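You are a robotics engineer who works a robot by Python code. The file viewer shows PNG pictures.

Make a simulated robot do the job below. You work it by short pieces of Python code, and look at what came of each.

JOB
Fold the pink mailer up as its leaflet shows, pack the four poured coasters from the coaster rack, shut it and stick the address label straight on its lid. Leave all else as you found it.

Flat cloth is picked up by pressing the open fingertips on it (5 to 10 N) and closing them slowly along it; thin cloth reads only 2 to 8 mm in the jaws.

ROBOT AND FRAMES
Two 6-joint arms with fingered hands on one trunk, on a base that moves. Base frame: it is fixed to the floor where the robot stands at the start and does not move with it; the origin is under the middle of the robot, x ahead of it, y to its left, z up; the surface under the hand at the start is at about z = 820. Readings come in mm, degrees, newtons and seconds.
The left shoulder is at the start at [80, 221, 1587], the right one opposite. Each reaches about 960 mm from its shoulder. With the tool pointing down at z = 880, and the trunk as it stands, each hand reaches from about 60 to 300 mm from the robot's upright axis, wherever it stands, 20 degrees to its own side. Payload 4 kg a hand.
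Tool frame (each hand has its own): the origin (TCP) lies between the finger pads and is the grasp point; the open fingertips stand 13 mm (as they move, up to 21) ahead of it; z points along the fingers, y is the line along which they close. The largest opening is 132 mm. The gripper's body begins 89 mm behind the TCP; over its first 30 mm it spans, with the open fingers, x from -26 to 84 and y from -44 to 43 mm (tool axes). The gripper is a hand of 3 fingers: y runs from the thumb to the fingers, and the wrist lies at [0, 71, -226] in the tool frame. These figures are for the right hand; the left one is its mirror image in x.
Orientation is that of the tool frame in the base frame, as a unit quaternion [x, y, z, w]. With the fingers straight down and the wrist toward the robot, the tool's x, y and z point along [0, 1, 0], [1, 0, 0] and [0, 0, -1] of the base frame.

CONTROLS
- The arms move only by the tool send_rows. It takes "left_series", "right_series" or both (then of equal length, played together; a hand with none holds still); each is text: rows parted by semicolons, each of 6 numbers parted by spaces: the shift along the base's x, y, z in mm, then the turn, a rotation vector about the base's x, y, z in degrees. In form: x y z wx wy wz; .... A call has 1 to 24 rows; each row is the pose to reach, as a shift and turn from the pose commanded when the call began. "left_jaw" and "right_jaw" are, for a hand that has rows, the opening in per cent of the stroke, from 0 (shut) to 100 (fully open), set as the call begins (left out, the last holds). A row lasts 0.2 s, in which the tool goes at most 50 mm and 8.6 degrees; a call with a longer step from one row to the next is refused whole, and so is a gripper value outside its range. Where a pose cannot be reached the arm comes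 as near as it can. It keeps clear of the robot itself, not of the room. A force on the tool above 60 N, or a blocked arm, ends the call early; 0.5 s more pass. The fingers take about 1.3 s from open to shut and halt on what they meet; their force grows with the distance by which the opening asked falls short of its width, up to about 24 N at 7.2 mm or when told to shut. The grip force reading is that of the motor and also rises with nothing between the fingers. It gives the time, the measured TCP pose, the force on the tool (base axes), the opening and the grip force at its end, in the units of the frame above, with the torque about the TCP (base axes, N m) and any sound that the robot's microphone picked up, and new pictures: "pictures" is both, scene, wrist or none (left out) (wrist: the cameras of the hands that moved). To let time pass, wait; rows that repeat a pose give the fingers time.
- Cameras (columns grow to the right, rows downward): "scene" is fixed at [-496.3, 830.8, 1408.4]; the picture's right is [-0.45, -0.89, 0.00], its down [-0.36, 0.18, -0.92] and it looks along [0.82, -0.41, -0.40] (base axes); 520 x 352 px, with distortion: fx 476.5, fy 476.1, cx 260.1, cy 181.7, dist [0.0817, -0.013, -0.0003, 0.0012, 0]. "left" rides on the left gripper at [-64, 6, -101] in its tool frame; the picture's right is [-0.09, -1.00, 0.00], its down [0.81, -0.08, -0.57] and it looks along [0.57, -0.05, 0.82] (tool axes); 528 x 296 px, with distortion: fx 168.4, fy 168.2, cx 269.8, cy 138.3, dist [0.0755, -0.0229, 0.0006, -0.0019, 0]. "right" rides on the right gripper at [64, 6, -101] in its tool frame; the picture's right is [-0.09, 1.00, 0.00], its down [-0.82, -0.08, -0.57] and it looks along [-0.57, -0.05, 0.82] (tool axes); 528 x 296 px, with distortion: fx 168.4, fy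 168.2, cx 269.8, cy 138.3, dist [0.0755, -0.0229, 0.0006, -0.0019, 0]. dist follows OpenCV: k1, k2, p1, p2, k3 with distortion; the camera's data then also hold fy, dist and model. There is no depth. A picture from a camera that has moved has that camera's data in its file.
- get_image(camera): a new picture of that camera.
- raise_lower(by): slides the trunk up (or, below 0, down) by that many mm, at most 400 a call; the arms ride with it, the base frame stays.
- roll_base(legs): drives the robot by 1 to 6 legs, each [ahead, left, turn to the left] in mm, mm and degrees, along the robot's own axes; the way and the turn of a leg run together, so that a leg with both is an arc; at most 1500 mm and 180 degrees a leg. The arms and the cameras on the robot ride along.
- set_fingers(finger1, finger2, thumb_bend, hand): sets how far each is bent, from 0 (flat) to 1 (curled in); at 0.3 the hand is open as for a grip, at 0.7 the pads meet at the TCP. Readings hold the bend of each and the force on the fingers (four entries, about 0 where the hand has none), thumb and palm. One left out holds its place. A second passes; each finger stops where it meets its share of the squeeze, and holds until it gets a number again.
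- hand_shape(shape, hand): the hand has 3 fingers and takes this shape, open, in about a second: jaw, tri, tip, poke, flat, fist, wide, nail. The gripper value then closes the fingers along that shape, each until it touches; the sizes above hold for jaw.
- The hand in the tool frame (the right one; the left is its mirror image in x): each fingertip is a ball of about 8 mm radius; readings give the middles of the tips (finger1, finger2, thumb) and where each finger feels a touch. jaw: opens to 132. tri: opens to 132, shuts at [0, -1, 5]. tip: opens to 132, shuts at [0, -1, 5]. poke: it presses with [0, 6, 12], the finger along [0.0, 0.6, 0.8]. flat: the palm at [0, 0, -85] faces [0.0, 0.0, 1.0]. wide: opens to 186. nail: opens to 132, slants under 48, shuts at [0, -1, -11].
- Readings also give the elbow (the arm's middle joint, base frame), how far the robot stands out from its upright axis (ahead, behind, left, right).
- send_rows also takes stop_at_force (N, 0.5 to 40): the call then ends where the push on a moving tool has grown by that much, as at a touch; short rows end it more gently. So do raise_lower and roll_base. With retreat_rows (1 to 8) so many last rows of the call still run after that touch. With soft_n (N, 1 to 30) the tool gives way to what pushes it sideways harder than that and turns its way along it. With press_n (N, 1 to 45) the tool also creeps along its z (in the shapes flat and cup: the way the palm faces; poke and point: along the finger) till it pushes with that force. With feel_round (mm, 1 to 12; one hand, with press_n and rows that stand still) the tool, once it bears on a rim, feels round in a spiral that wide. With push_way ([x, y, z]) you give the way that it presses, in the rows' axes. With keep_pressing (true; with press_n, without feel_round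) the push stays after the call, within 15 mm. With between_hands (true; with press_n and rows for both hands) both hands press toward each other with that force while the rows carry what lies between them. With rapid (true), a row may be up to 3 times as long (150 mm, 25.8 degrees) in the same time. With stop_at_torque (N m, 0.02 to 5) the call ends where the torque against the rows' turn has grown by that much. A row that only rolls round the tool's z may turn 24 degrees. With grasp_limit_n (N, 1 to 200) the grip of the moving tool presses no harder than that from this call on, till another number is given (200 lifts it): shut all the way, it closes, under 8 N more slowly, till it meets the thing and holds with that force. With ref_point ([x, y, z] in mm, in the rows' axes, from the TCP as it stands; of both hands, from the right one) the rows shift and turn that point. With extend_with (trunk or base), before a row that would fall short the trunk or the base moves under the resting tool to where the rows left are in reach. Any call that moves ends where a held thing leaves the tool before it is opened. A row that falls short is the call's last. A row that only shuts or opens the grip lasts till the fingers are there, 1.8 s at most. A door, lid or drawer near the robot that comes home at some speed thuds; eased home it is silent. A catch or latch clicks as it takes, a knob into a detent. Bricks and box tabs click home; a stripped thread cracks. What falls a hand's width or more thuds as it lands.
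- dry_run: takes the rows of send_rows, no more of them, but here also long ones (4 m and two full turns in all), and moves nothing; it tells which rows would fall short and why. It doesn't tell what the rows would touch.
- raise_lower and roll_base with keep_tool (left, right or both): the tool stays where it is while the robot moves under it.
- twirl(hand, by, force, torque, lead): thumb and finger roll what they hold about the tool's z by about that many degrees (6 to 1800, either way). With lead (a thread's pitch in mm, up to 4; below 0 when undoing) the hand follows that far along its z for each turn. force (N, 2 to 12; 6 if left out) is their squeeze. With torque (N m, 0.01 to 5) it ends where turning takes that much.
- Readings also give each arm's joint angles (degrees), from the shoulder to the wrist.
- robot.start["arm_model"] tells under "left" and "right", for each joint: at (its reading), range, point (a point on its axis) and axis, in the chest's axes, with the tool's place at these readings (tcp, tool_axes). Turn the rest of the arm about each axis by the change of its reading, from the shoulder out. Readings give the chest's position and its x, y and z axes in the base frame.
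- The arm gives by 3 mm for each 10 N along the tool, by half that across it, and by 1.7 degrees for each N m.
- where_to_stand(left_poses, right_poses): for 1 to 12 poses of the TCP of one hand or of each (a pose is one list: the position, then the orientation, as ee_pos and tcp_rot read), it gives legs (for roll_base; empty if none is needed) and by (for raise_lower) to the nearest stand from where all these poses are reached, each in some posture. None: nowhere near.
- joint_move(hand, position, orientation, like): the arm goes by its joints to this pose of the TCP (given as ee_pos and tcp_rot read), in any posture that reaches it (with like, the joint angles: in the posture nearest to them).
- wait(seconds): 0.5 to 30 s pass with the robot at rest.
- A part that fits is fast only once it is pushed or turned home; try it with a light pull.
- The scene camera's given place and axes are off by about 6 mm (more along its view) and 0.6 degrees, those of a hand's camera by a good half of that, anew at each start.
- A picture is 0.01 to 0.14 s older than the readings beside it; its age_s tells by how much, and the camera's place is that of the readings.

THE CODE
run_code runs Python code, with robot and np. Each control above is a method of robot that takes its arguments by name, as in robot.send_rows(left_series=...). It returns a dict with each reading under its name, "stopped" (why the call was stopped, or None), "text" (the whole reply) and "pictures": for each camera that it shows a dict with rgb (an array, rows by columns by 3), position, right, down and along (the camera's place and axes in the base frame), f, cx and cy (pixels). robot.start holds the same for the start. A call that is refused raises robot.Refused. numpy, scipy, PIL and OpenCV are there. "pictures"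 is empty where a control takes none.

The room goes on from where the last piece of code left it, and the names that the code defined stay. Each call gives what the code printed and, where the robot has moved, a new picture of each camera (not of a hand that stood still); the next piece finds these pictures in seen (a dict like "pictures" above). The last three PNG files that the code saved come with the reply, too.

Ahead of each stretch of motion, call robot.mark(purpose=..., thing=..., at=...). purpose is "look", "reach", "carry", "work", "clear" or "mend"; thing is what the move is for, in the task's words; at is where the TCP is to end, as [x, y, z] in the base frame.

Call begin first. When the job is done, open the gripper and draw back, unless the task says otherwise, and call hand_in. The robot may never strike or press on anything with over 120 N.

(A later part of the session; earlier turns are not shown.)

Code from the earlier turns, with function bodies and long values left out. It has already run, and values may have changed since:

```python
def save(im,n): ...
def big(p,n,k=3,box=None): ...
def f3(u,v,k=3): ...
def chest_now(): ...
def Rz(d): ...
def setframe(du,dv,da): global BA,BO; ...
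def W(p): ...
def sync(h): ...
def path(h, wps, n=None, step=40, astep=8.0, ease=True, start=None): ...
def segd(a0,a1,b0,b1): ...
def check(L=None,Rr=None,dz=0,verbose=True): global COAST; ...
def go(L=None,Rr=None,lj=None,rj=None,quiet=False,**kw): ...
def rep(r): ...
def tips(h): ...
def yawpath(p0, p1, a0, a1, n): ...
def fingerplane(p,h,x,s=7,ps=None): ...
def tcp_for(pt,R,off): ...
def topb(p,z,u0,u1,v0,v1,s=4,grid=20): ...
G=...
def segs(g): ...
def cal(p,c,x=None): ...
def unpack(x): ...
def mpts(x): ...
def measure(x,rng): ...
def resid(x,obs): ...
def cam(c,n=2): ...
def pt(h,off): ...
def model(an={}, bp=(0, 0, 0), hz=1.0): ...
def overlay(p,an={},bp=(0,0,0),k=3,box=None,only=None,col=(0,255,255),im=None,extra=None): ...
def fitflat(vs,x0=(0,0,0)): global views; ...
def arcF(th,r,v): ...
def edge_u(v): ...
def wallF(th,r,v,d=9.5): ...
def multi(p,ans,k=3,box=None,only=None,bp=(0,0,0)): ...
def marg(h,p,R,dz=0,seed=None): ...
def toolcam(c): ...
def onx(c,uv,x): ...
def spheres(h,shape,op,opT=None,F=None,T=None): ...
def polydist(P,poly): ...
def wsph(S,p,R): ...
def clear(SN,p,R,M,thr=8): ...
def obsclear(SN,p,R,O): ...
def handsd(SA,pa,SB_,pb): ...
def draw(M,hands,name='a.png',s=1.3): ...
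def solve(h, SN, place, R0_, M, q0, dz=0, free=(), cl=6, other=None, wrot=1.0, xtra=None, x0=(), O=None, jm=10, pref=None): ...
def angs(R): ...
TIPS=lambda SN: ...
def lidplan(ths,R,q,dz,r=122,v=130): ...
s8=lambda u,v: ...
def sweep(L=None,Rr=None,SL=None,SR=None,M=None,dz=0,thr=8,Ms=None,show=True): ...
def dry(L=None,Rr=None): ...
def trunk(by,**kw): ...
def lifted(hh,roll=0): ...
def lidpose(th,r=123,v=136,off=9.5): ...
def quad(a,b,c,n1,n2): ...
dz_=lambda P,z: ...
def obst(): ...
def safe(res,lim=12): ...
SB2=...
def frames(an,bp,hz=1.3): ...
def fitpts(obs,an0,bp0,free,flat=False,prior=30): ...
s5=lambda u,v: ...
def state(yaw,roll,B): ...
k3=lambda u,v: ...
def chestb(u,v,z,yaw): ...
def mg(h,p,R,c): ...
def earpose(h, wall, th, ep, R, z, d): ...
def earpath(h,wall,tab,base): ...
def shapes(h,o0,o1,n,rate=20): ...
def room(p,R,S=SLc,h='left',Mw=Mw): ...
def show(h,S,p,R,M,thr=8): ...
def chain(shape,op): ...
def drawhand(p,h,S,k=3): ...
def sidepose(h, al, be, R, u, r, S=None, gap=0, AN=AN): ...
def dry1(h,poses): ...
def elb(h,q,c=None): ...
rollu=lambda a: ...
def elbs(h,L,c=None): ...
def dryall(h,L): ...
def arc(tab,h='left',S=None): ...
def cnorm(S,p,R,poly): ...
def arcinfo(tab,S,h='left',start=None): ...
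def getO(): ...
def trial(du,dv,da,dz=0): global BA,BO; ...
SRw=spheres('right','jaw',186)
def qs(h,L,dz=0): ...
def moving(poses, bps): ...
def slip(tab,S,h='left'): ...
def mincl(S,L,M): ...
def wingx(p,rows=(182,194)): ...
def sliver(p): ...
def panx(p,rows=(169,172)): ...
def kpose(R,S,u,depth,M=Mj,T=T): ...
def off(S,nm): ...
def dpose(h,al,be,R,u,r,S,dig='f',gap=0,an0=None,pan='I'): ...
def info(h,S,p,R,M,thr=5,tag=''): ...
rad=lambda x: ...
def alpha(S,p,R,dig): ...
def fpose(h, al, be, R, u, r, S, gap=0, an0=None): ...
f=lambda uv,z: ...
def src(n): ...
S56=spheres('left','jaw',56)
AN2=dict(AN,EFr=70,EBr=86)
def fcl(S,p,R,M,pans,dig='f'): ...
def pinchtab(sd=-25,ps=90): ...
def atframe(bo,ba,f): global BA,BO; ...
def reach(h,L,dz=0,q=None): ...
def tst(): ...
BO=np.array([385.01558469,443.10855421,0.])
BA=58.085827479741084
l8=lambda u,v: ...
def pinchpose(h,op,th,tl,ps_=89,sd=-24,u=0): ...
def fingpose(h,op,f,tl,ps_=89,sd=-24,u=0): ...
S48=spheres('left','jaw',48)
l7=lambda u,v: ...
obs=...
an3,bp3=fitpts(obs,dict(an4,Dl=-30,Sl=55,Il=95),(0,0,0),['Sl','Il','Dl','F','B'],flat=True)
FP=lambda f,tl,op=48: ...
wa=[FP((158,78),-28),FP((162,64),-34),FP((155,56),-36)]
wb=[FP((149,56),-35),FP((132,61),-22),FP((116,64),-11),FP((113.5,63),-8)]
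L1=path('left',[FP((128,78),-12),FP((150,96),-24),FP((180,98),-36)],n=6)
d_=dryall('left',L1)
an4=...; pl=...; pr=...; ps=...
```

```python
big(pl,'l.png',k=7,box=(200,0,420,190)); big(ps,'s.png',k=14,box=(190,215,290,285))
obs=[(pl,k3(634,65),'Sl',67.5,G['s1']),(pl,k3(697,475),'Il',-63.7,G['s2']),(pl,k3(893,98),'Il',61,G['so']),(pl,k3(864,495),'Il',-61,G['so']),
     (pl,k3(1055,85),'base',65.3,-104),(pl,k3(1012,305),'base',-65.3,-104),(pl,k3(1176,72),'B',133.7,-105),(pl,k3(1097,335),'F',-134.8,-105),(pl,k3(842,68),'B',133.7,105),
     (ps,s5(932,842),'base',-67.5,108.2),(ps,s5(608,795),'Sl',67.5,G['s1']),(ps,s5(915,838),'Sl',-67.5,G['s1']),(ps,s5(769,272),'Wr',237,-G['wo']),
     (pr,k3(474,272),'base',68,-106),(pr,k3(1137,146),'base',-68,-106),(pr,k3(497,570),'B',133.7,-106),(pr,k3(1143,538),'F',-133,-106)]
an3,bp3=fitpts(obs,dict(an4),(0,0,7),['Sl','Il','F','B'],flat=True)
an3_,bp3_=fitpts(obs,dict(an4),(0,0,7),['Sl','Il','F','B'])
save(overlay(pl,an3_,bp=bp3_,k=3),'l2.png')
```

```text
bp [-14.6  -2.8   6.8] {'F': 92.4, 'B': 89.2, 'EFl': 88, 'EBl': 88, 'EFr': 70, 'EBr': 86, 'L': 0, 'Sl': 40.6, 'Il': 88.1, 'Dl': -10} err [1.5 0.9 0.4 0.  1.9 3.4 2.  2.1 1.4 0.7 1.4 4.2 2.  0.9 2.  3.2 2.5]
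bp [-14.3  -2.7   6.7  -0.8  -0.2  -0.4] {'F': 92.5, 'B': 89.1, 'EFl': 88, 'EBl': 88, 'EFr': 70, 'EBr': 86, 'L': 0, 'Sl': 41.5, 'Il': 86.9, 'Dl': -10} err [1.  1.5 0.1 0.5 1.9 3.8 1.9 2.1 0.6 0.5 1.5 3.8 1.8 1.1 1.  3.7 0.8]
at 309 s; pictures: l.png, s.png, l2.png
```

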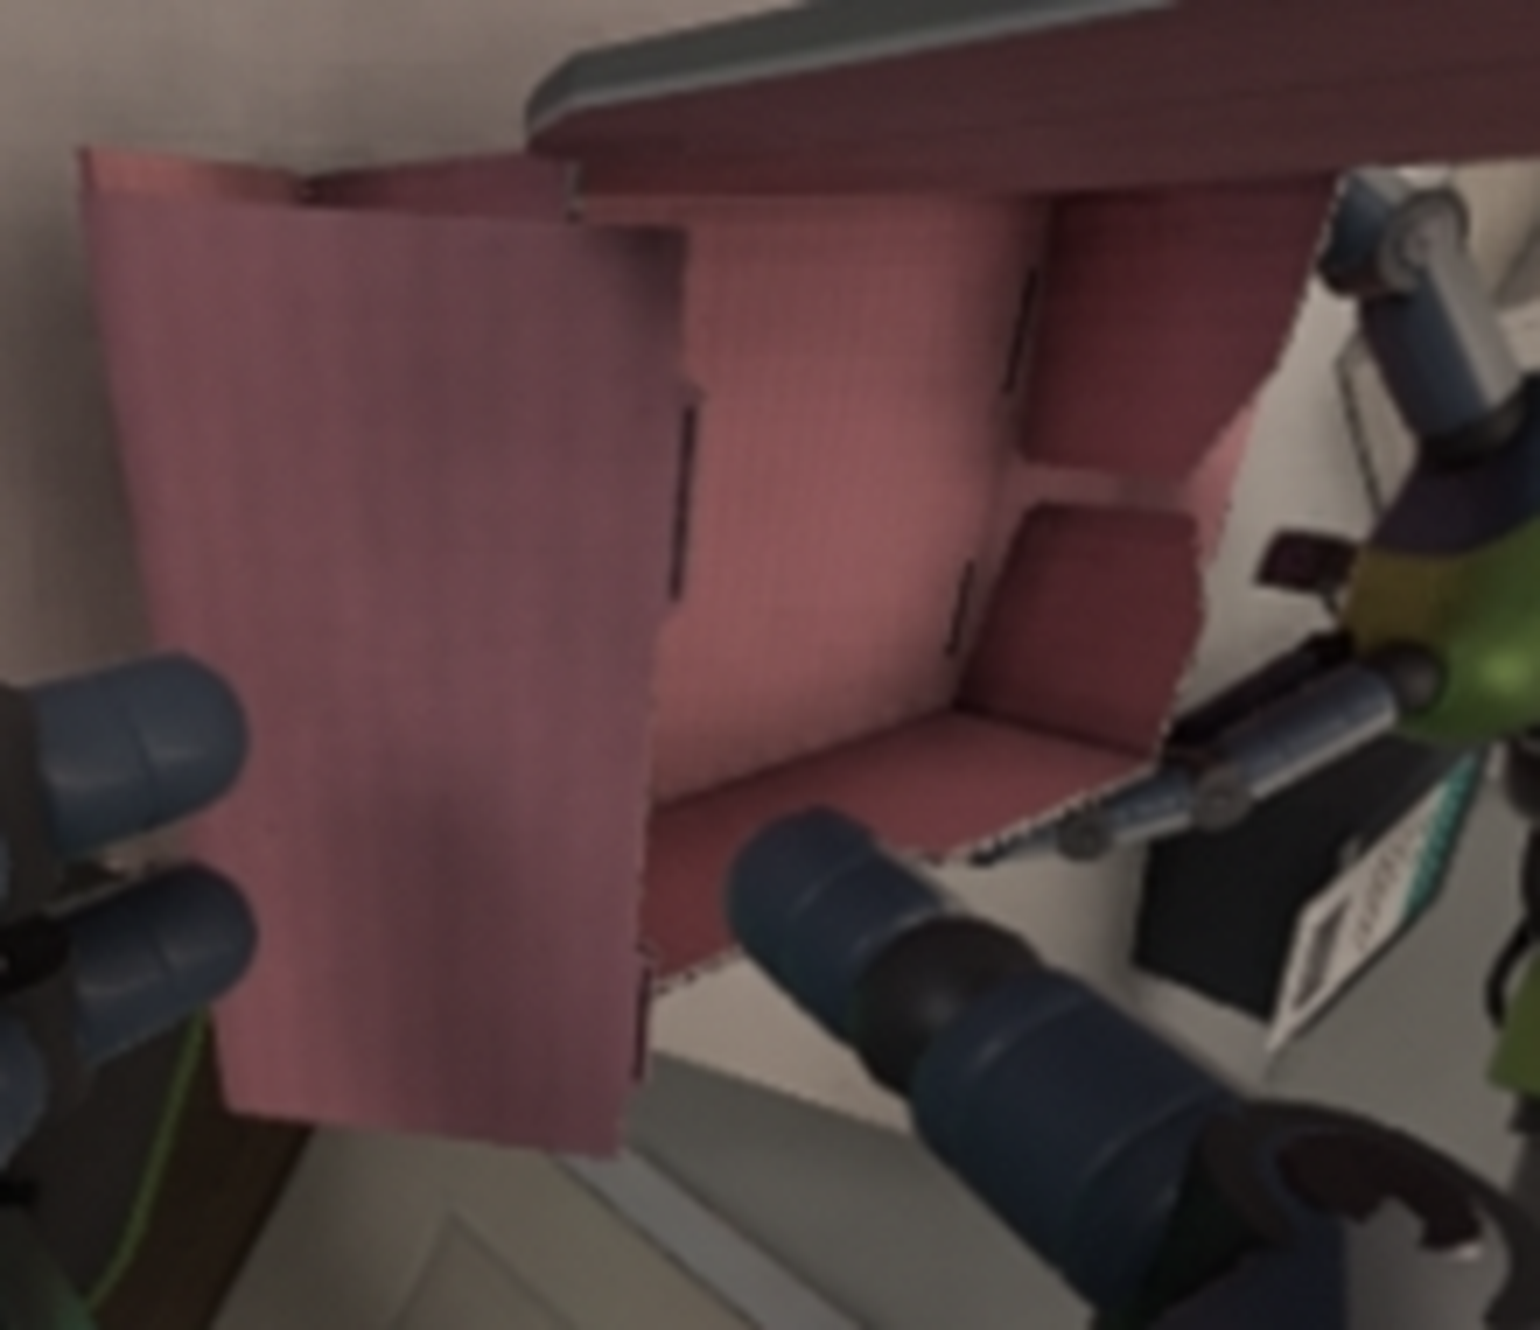

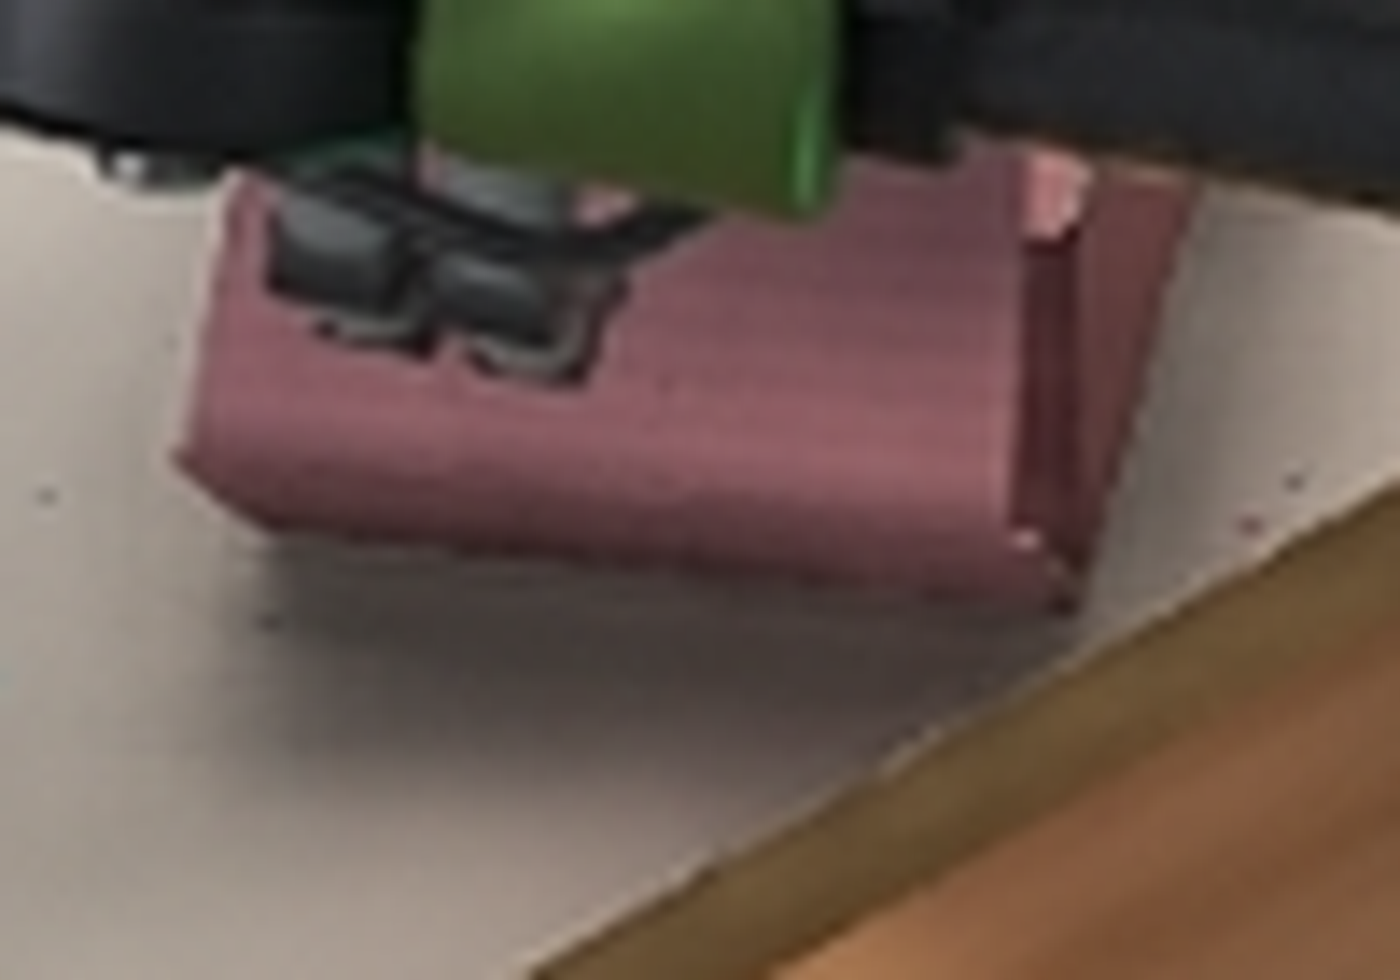

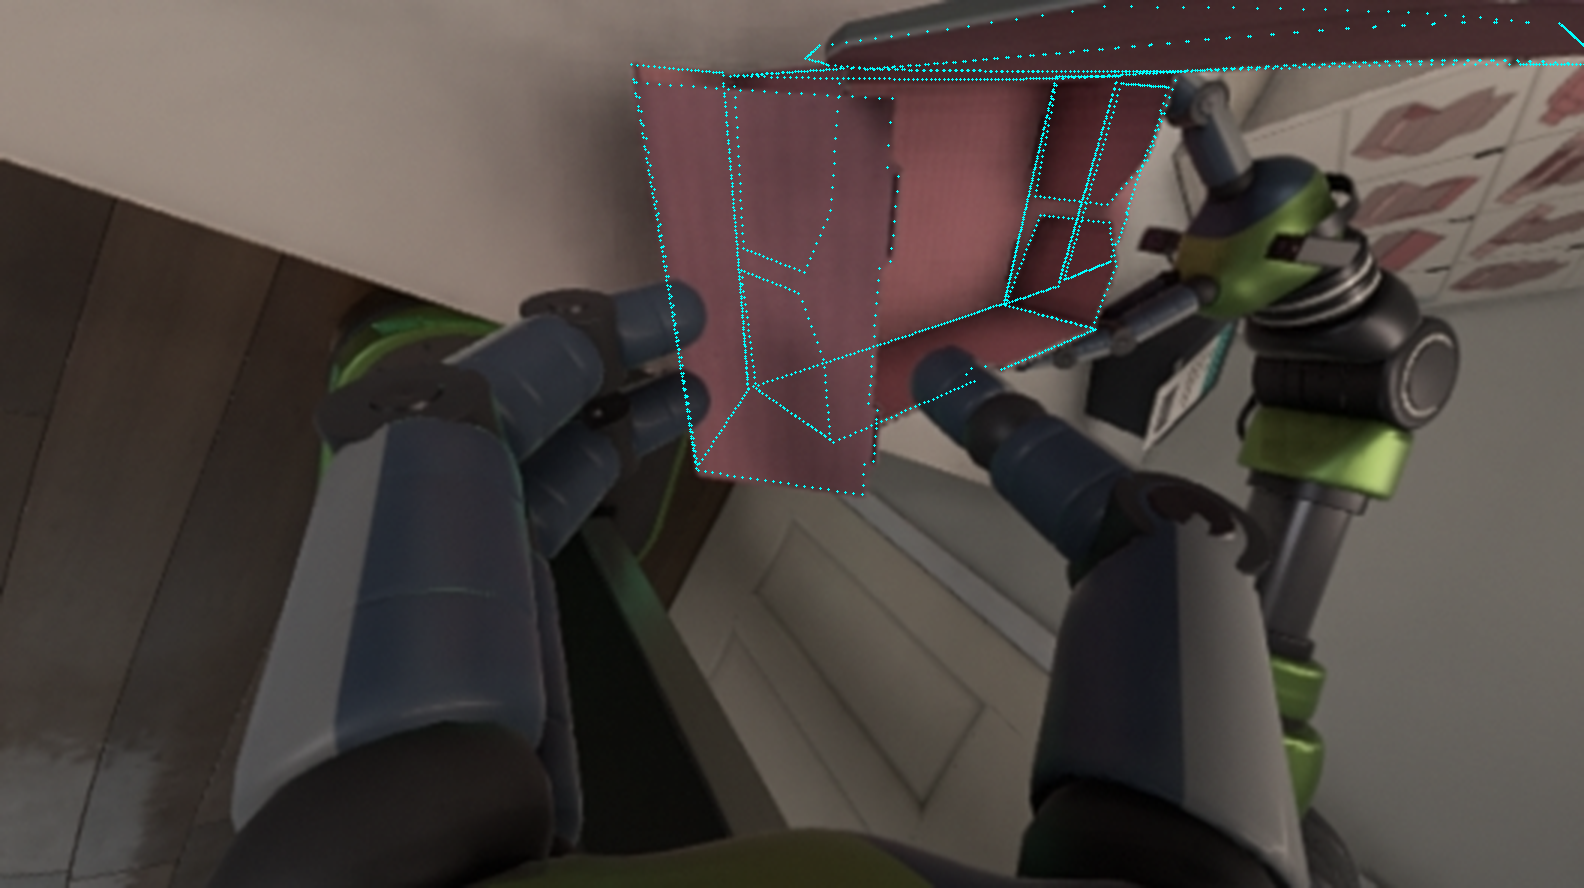

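```python
setframe(-14.5,-2.8,6.8); O=getO(); ch=chest_now(); print(BO,BA,[round(edge_u(v)) for v in(0,108,160)])
Mnow=model(dict(AN2,F=92,B=89,L=0,Sl=41,Il=88,Dl=-10))
for sd,u_,ps_ in[(-12,-15,84),(-16,-8,82),(-10,-20,86)]:
    FP=lambda f,tl,op=56: fingpose('left',op,f,tl,ps_=ps_,sd=sd,u=u_)[:2]
    wa=[FP((197,70),-46),FP((194,36),-58)]
    L1=path('left',wa,n=5); print(sd,u_,ps_); sweep(L1,None,S56,SRw,Mnow,thr=20); print(elbs('left',L1),dryall('left',L1))
```

```text
[428.763547   394.58258355   0.        ] 53.5 [-156, -80, -44]
-12 -15 84
5 rows {'r J7': (14.0, 0), 'l thtip-Il': (15.7, 4), 'l J6': (14.0, 4)}
  end q {'left': [38, -14, 88, 96, -101, 68], 'right': [4, 11, 67, 67, -61, 158]}
[(18, 189), (8, 178), (10, 175), (19, 179), (30, 185)] every row is in reach
-16 -8 82
5 rows {'r J7': (14.0, 0), 'l thtip-Il': (15.9, 4), 'l J6': (14.9, 4)}
  end q {'left': [38, -15, 87, 96, -100, 66], 'right': [4, 11, 67, 67, -61, 158]}
[(18, 189), (8, 178), (8, 173), (18, 178), (30, 184)] every row is in reach
-10 -20 86
5 rows {'r J7': (14.0, 0), 'l thtip-Il': (15.7, 4), 'l J6': (14.4, 4)}
  end q {'left': [38, -15, 88, 96, -101, 69], 'right': [4, 11, 67, 67, -61, 158]}
[(17, 188), (6, 176), (7, 172), (16, 176), (27, 182)] every row is in reach
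at 309 s; pictures: scene
```

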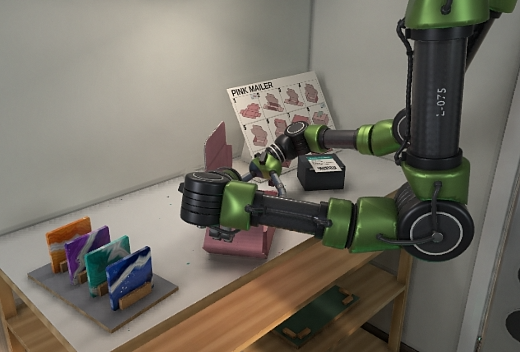

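```python
FP=lambda f,tl,op=56: fingpose('left',op,f,tl,ps_=81,sd=-12,u=-10)[:2]
wa=[FP((199,72),-47),FP((193,34),-58)]
L1=path('left',wa,n=5); sweep(L1,None,S56,SRw,Mnow,thr=20); d_=dryall('left',L1); print(elbs('left',L1),d_)
if d_.startswith('every'):
    robot.mark(purpose='reach',thing='pink mailer left side wall',at=W(L1[-1][0]).tolist())
    r=go(L1,lj=56/1.32); print(np.round(tips('left'),1).tolist())
    ps=cam('scene'); pl=cam('left'); an4=dict(AN2,F=92,B=89,L=0,Sl=41,Il=88,Dl=-10)
    save(overlay(pl,an4,k=3),'l.png'); save(overlay(ps,an4,k=5,box=SB2),'s.png')
```

```text
5 rows {'r J7': (14.0, 0), 'l J6': (11.9, 4), 'l thtip-Il': (13.9, 4), 'l th3-Il': (19.2, 4)}
  end q {'left': [37, -12, 85, 95, -103, 68], 'right': [4, 11, 67, 67, -61, 158]}
[(24, 192), (20, 185), (22, 183), (31, 188), (43, 195)] every row is in reach
t 310.9 stopped: None chest z 1453.1
  left box [-13.5 179.3  67.2] err [-0.1  0.9  0.1] 0.1 F [ 0.6 -0.6  0.3] open 56.5 ff [0.0, 0.0, 0.1, 0.0, 0.0, 0.1]
  right box [ -2.6 -88.1  38.5] err [ 0.1 -2.9  1. ] 0.3 F [1.1 0.7 1. ] open 148.3 ff [0.1, 1.0, 0.0, 0.0, 1.5, 0.0]
     right_touch: [-, [-9.7, 60.9, -39.3], [-1.9, -73.6, -5.3]]
     left joints allow a turn about the tool's z of: [20.0, -60.0]
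     stops so far: 1, the hardest at 64 N
[[2.2, 193.4, 35.3], [-22.6, 193.1, 32.6], [-16.5, 156.1, 96.7]]
at 311 s; pictures: scene, left, l.png, s.png
```

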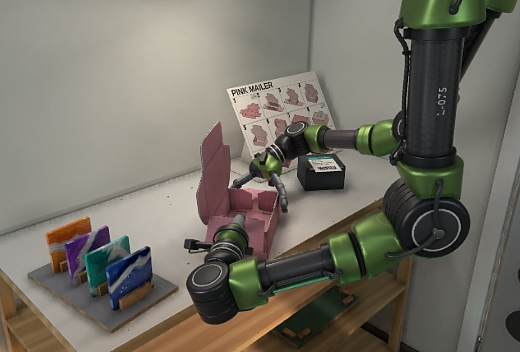

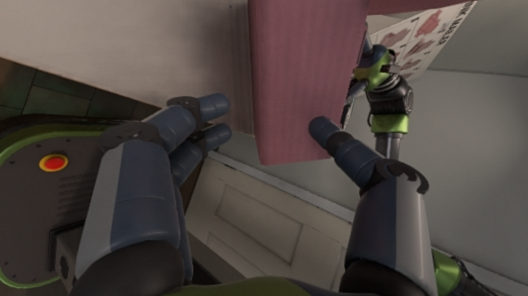

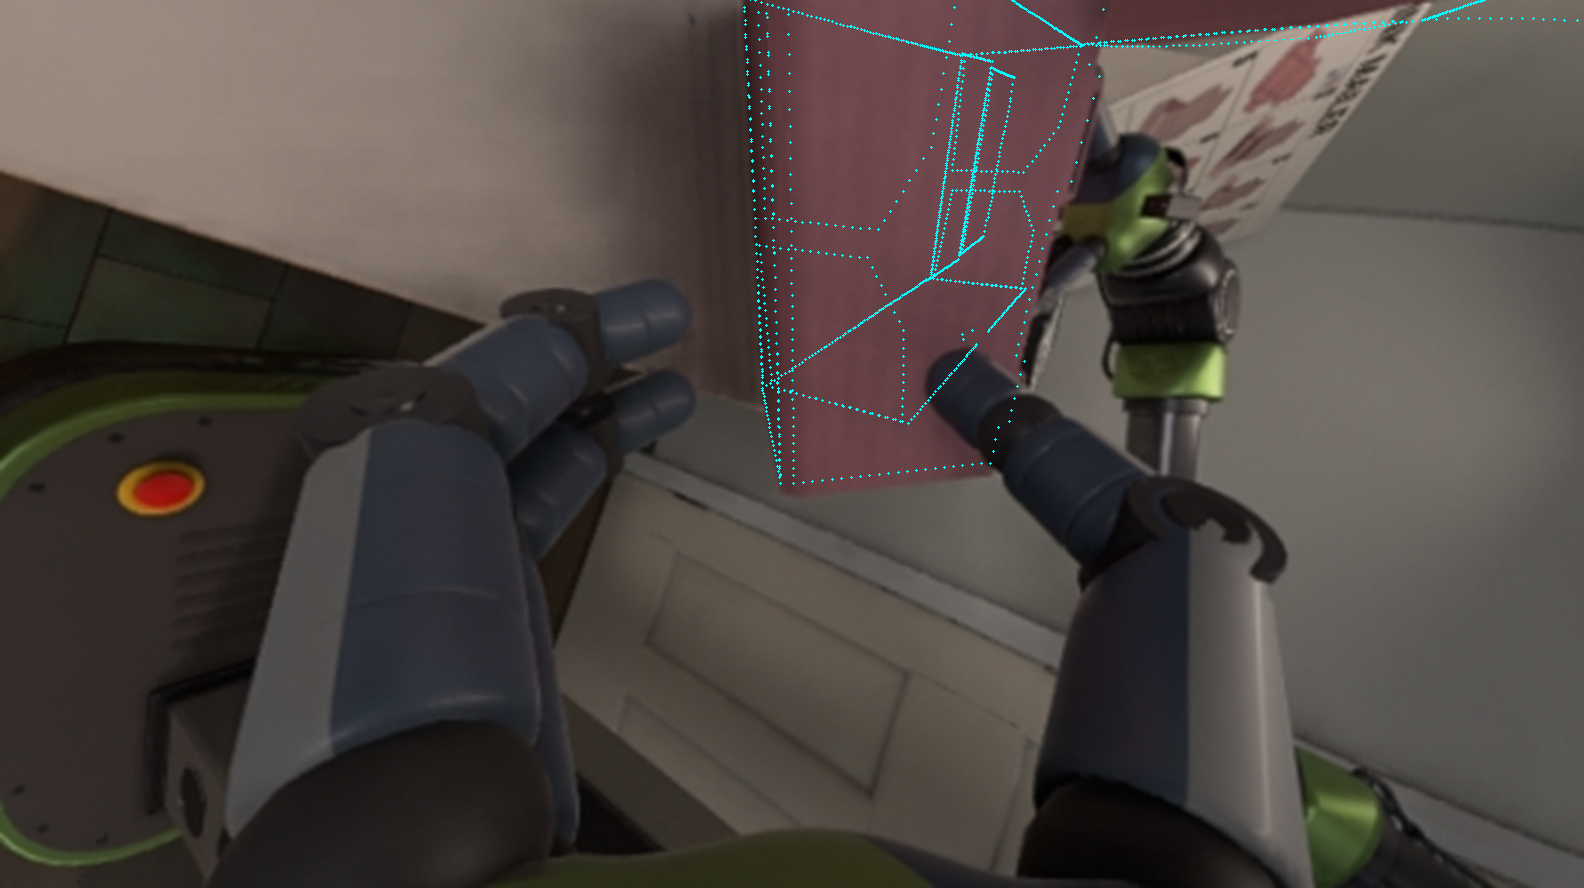

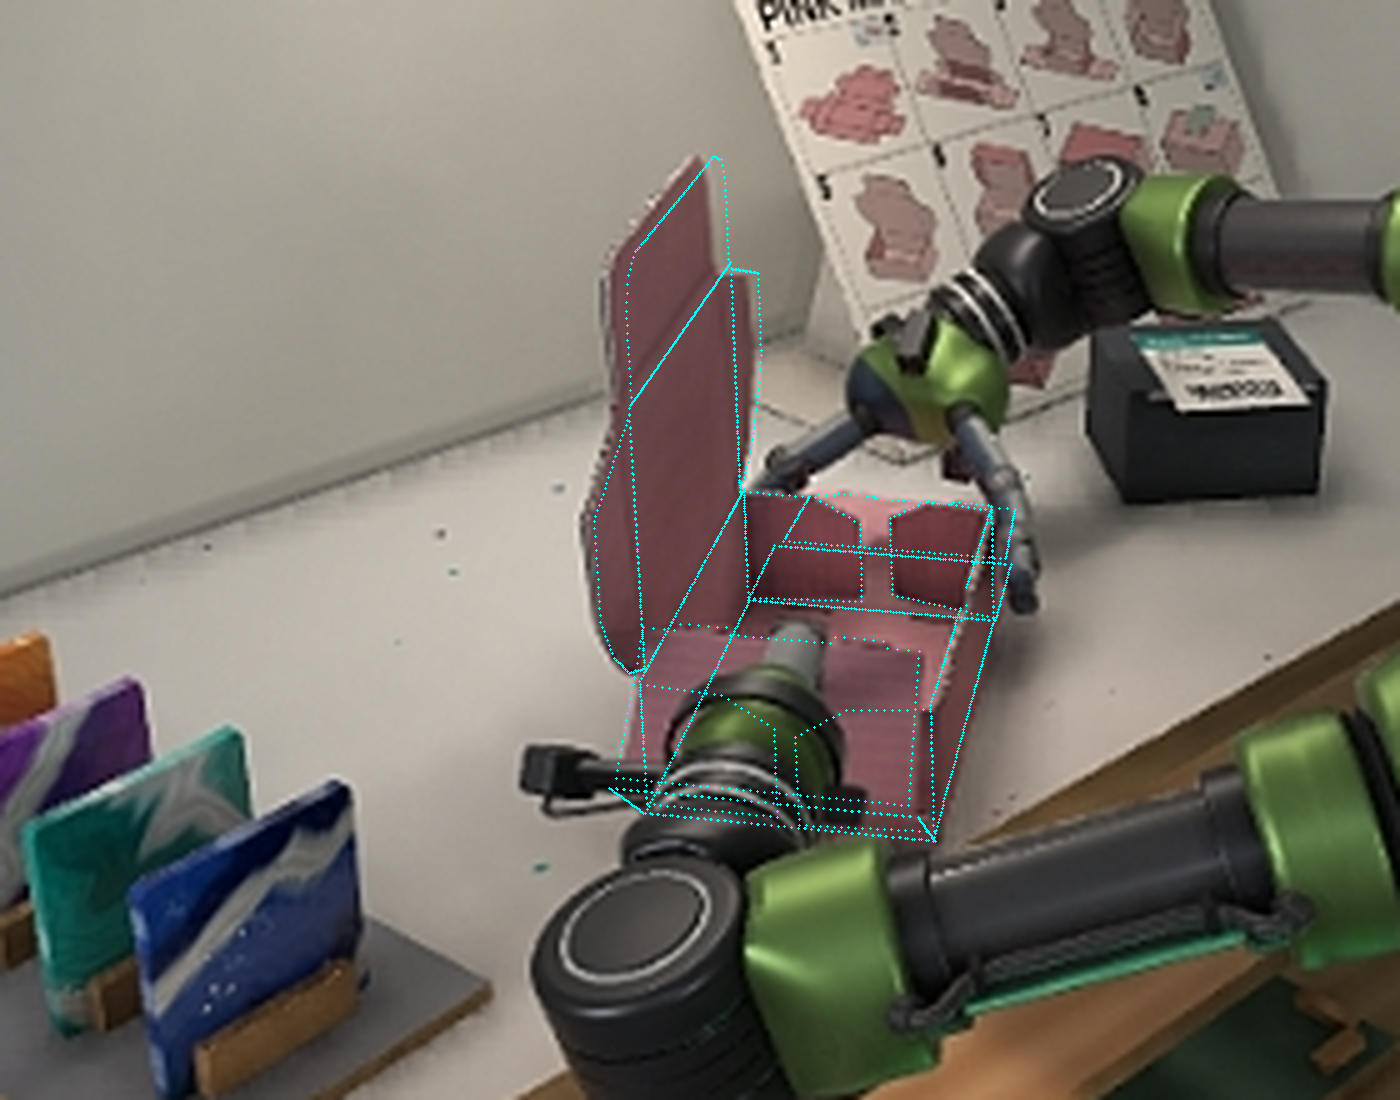

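```python
def arcf(al,rho): a_=np.radians(al); return (108.2+rho*np.cos(a_)+9.4*np.sin(a_),1.3+rho*np.sin(a_)-9.4*np.cos(a_))
tab=[(41,60,-58,81,0),(48,58,-54,82,-1),(56,56,-48,83,-2.5),(64,55,-41,85,-4),(72,55,-33,86,-5.5),(80,55,-25,88,-6)]
def rotbp(da,c=(-66,-105)): c=np.array([c[0],c[1],0.]); t=c-Rz(da)@c; return np.array([t[0],t[1],da])
wp=[];bps=[]
for al,rho,tl,ps_,da in tab:
    p,R,S=fingpose('left',56,arcf(al,rho),tl,ps_=ps_,sd=-12,u=-10); info('left',S56,p,R,model(dict(AN2,F=90,B=88,Sl=al,Il=95,Dl=-10)),thr=3,tag=str(al))
    wp.append((p,R)); bps.append(rotbp(da))
wp=moving(wp,bps)
L1=path('left',wp[:1],n=2)+path('left',wp[1:],n=7,start=wp[0]); d_=dryall('left',L1); print(elbs('left',L1),d_)
if d_.startswith('every'):
    robot.mark(purpose='work',thing='pink mailer left side wall',at=W(L1[-1][0]).tolist())
    r=go(L1); setframe(*bps[-1]); O=getO(); rep(r); print(np.round(tips('left'),1).tolist(),np.round(tips('right'),1).tolist())
    ps=cam('scene'); pl=cam('left'); pr=cam('right'); an4=dict(AN2,F=90,B=88,L=0,Sl=78,Il=98,Dl=-10)
    save(overlay(pl,an4,k=3),'l.png'); save(overlay(pr,an4,k=3),'r.png'); save(overlay(ps,an4,k=5,box=SB2),'s.png')
```

```text
41 [-13, 145, 67] [81, -58, -12] {'th': [-16, 123, 95], 'f1': [2, 160, 35], 'f2': [-22, 159, 32]} {'f1tip-Sl': -1.0, 'f2tip-Sl': 0.6, 'f13-Sl': 1.9, 'f1tip-Pl': 1.4, 'f13-Pl': 1.9, 'thtip-Il': -5.0, 'th3-Il': 0.3} {}
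48 [-13, 137, 70] [82, -54, -12] {'th': [-16, 113, 97], 'f1': [2, 154, 40], 'f2': [-22, 154, 37]} {'f1tip-Sl': -0.9, 'f2tip-Sl': 0.5, 'f13-Sl': 2.4, 'f1tip-Pl': 2.7, 'f13-Pl': 2.6, 'thtip-Il': -3.5, 'th3-Il': 1.9} {}
56 [-14, 127, 72] [83, -48, -12] {'th': [-16, 100, 97], 'f1': [2, 148, 44], 'f2': [-22, 147, 41]} {'f1tip-Sl': -0.7, 'f2tip-Sl': 0.5, 'f13-Sl': 2.8, 'thtip-Il': -3.1, 'th3-Il': 2.2} {}
64 [-13, 117, 74] [85, -41, -12] {'th': [-15, 87, 95], 'f1': [2, 141, 48], 'f2': [-22, 140, 45]} {'f1tip-Sl': -0.4, 'f2tip-Sl': 0.2, 'thtip-Il': -3.0, 'th3-Il': 2.3} {}
72 [-13, 107, 74] [86, -33, -12] {'th': [-14, 74, 91], 'f1': [2, 135, 53], 'f2': [-22, 134, 49]} {'f1tip-Sl': -0.2, 'f2tip-Sl': 0.1, 'thtip-Il': -3.1, 'th3-Il': 2.2} {}
80 [-12, 97, 73] [88, -25, -12] {'th': [-12, 62, 85], 'f1': [2, 128, 56], 'f2': [-22, 126, 52]} {'f1tip-Sl': 0.2, 'f2tip-Sl': -0.3, 'thtip-Il': -3.1, 'th3-Il': 2.2} {}
[(39, 195), (36, 197), (31, 197), (28, 199), (25, 201), (25, 204), (27, 208), (27, 211), (28, 215)] every row is in reach
t 313.4 stopped: None chest z 1453.1
  left box [ 8.2 89.2 75.1] err [-0.5 -0.6  1.6] 0.4 F [ 0.1  1.1 -0.9] open 56.3 ff [1.2, 0.2, 0.0, 0.0, 0.3, 0.0]
  right box [ -2.6 -88.6  38.5] err [ 0.1 -3.4  1. ] 0.3 F [ 1.4 -1.3  0.8] open 147.4 ff [0.0, 1.9, 0.1, 0.1, 2.2, 0.1]
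     left_touch: [[-12.2, 30.1, 7.8], -, -]
     right_touch: [-, [-10.2, 60.3, -38.6], [-2.3, -73.9, -5.5]]
     left joints allow a turn about the tool's z of: [80.0, -60.0]
     stops so far: 1, the hardest at 64 N
t 313.4 stopped: None chest z 1453.1
  left box [-12.6  95.9  75.1] err [-0.4 -0.6  1.6] 0.4 F [-0.   1.1 -0.9] open 56.3 ff [1.2, 0.2, 0.0, 0.0, 0.3, 0.0]
  right box [ -4.7 -82.   38.5] err [ 0.4 -3.4  1. ] 0.3 F [ 1.5 -1.2  0.8] open 147.4 ff [0.0, 1.9, 0.1, 0.1, 2.2, 0.1]
     left_touch: [[-12.2, 30.1, 7.8], -, -]
     right_touch: [-, [-10.2, 60.3, -38.6], [-2.3, -73.9, -5.5]]
     left joints allow a turn about the tool's z of: [80.0, -60.0]
     stops so far: 1, the hardest at 64 N
[[1.4, 127.2, 57.2], [-22.9, 125.4, 52.8], [-11.4, 60.6, 87.0]] [[-87.7, -81.7, 30.2], [-86.6, -67.6, 49.6], [79.4, -90.0, 37.5]]
at 313 s; pictures: scene, left, l.png, r.png, s.png
```

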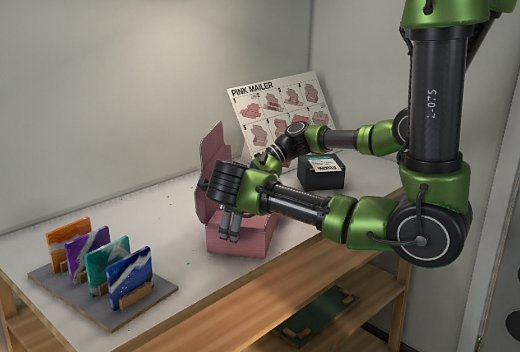

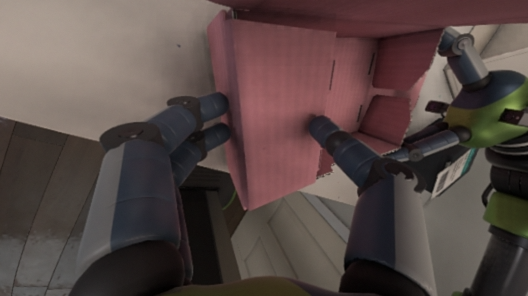

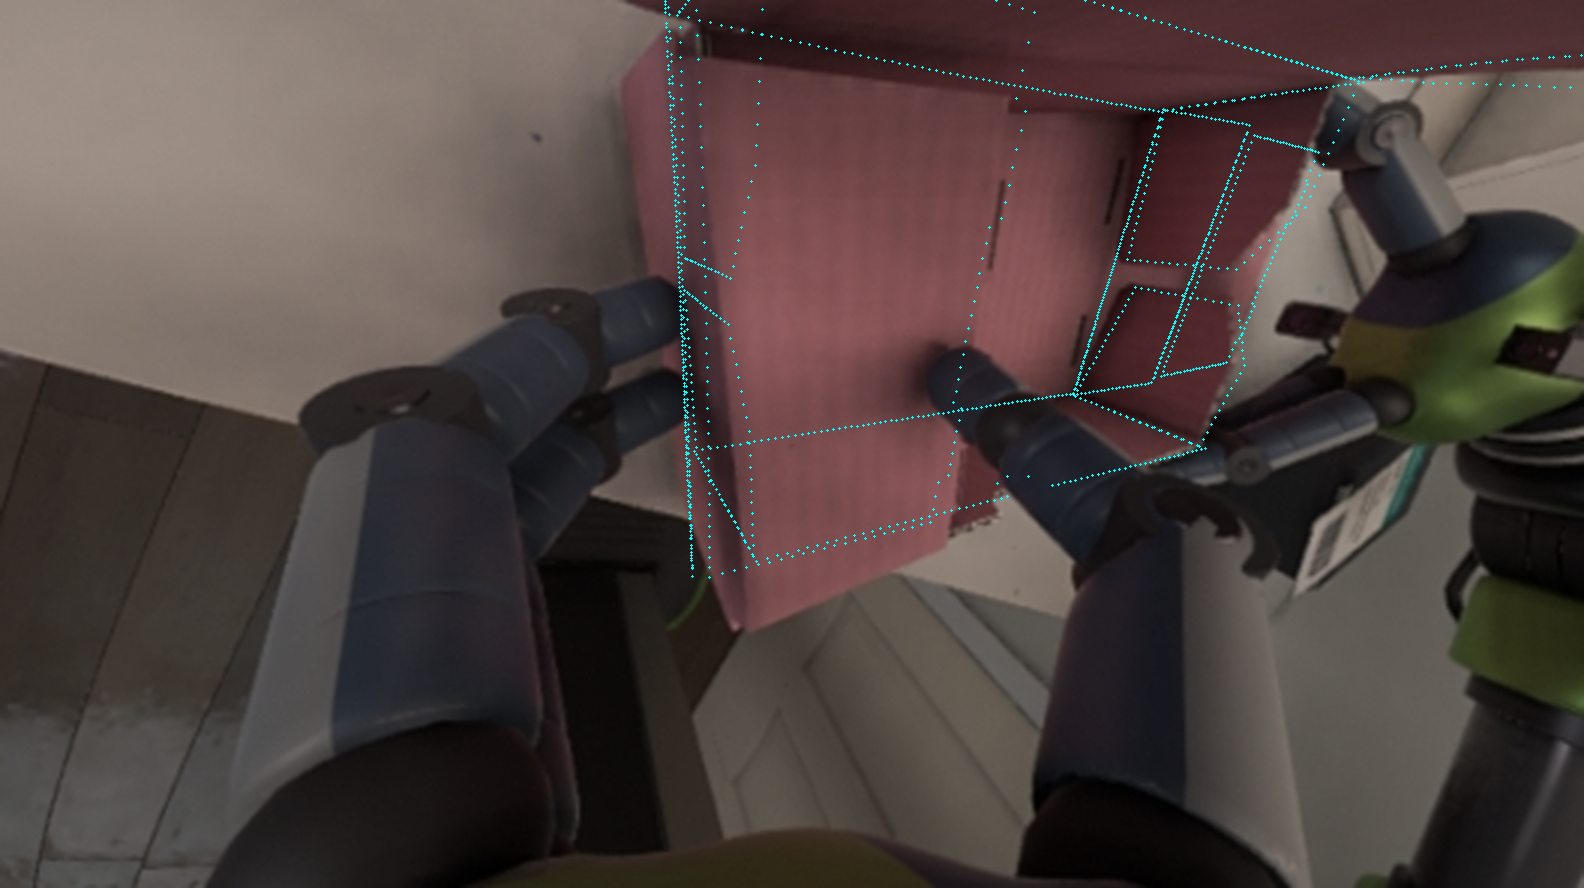

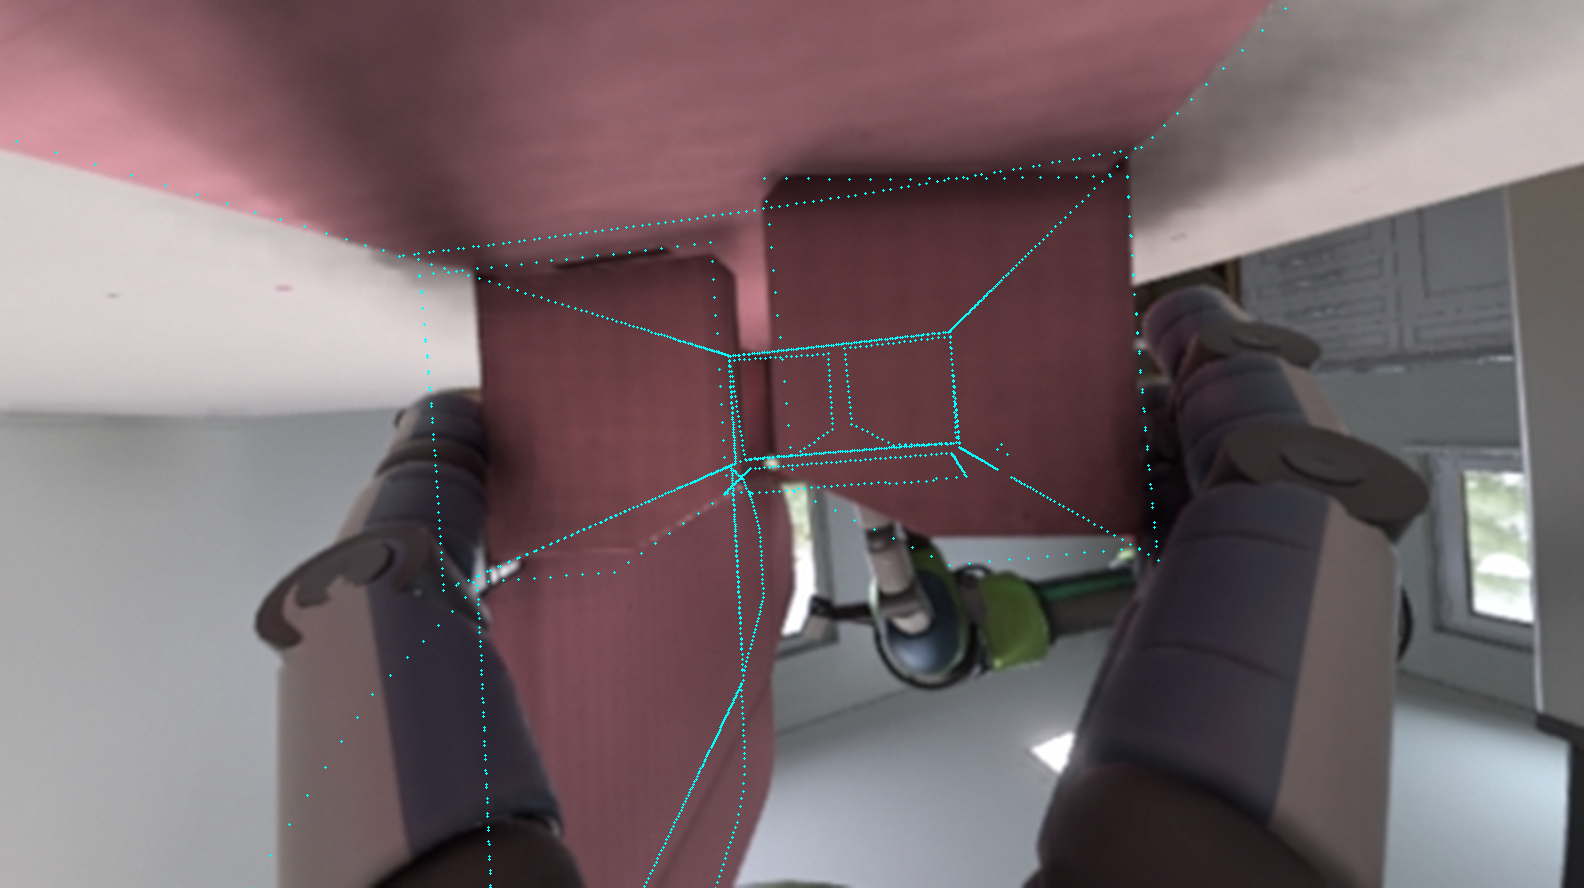

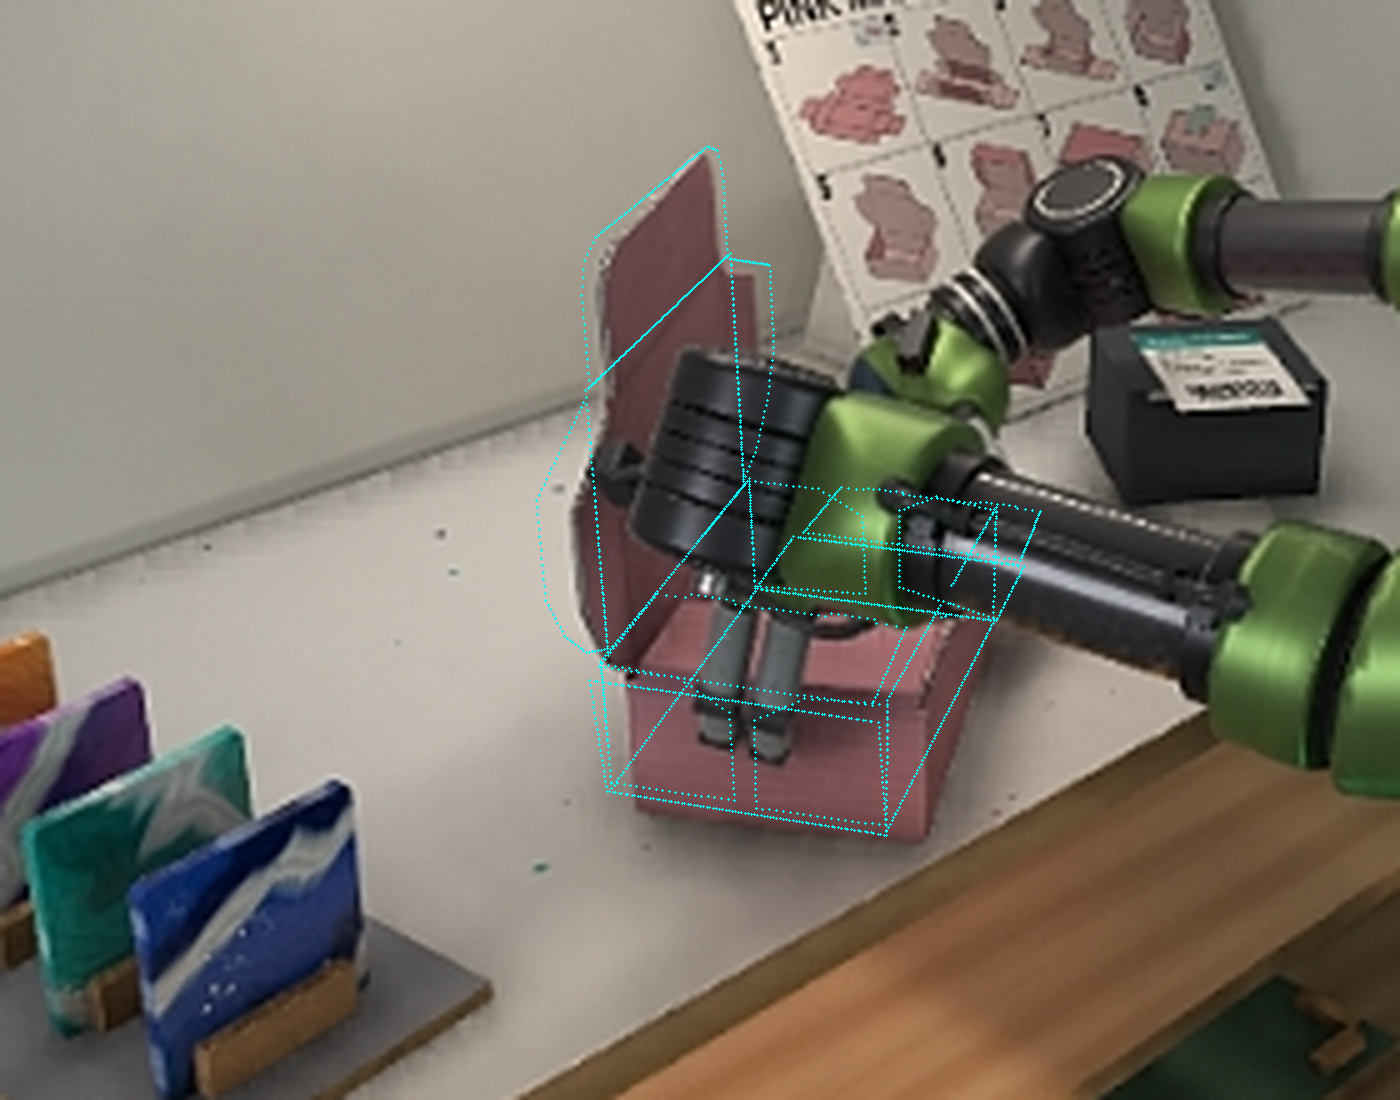

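```python
big(pl,'l.png',k=7,box=(190,0,400,230)); big(ps,'s.png',k=20,box=(190,205,280,270))
obs=[(pl,k3(622,85),'base',67.5,109.5),(pl,k3(745,630),'Il',-63.7,G['s2']),(pl,k3(1010,99),'Il',61,G['so']),(pl,k3(946,546),'Il',-61,G['so']),(pl,k3(700,58),'Il',63.7,G['s2']),
     (pl,k3(1122,158),'base',47,-102),(pl,k3(1108,224),'base',22,-102),(pl,k3(1084,315),'base',-22,-102),(pl,k3(1074,366),'base',-47,-102),(pl,k3(1333,90),'B',133.7,-105),
     (ps,s5(926,838),'base',-67.5,109),(ps,s5(634,810),'base',67.5,109),(ps,s5(755,275),'Wr',237,-G['wo']),(ps,s5(927,708),'Sl',-67.5,G['s1']),(ps,s5(627,680),'Sl',67.5,G['s1']),
     (pr,k3(474,270),'base',68,-106),(pr,k3(1127,155),'base',-68,-106),(pr,k3(487,566),'B',133.7,-106),(pr,k3(1140,537),'F',-133,-106)]
an3,bp3=fitpts(obs,dict(an4,Sl=88),(-10,5,5),['Sl','Il','F','B','Dl'],flat=True)
save(overlay(pl,an3,bp=bp3,k=3),'l2.png')
```

```text
bp [-9.7  6.7  4.8] {'F': 92.5, 'B': 88.4, 'EFl': 88, 'EBl': 88, 'EFr': 70, 'EBr': 86, 'L': 0, 'Sl': 89.0, 'Il': 90.5, 'Dl': -34.2} err [1.  1.7 1.2 0.5 0.4 1.8 0.8 0.6 1.4 4.1 0.9 0.3 0.9 0.5 0.6 3.4 3.7 3.3
 4.1]
at 313 s; pictures: l.png, s.png, l2.png
```

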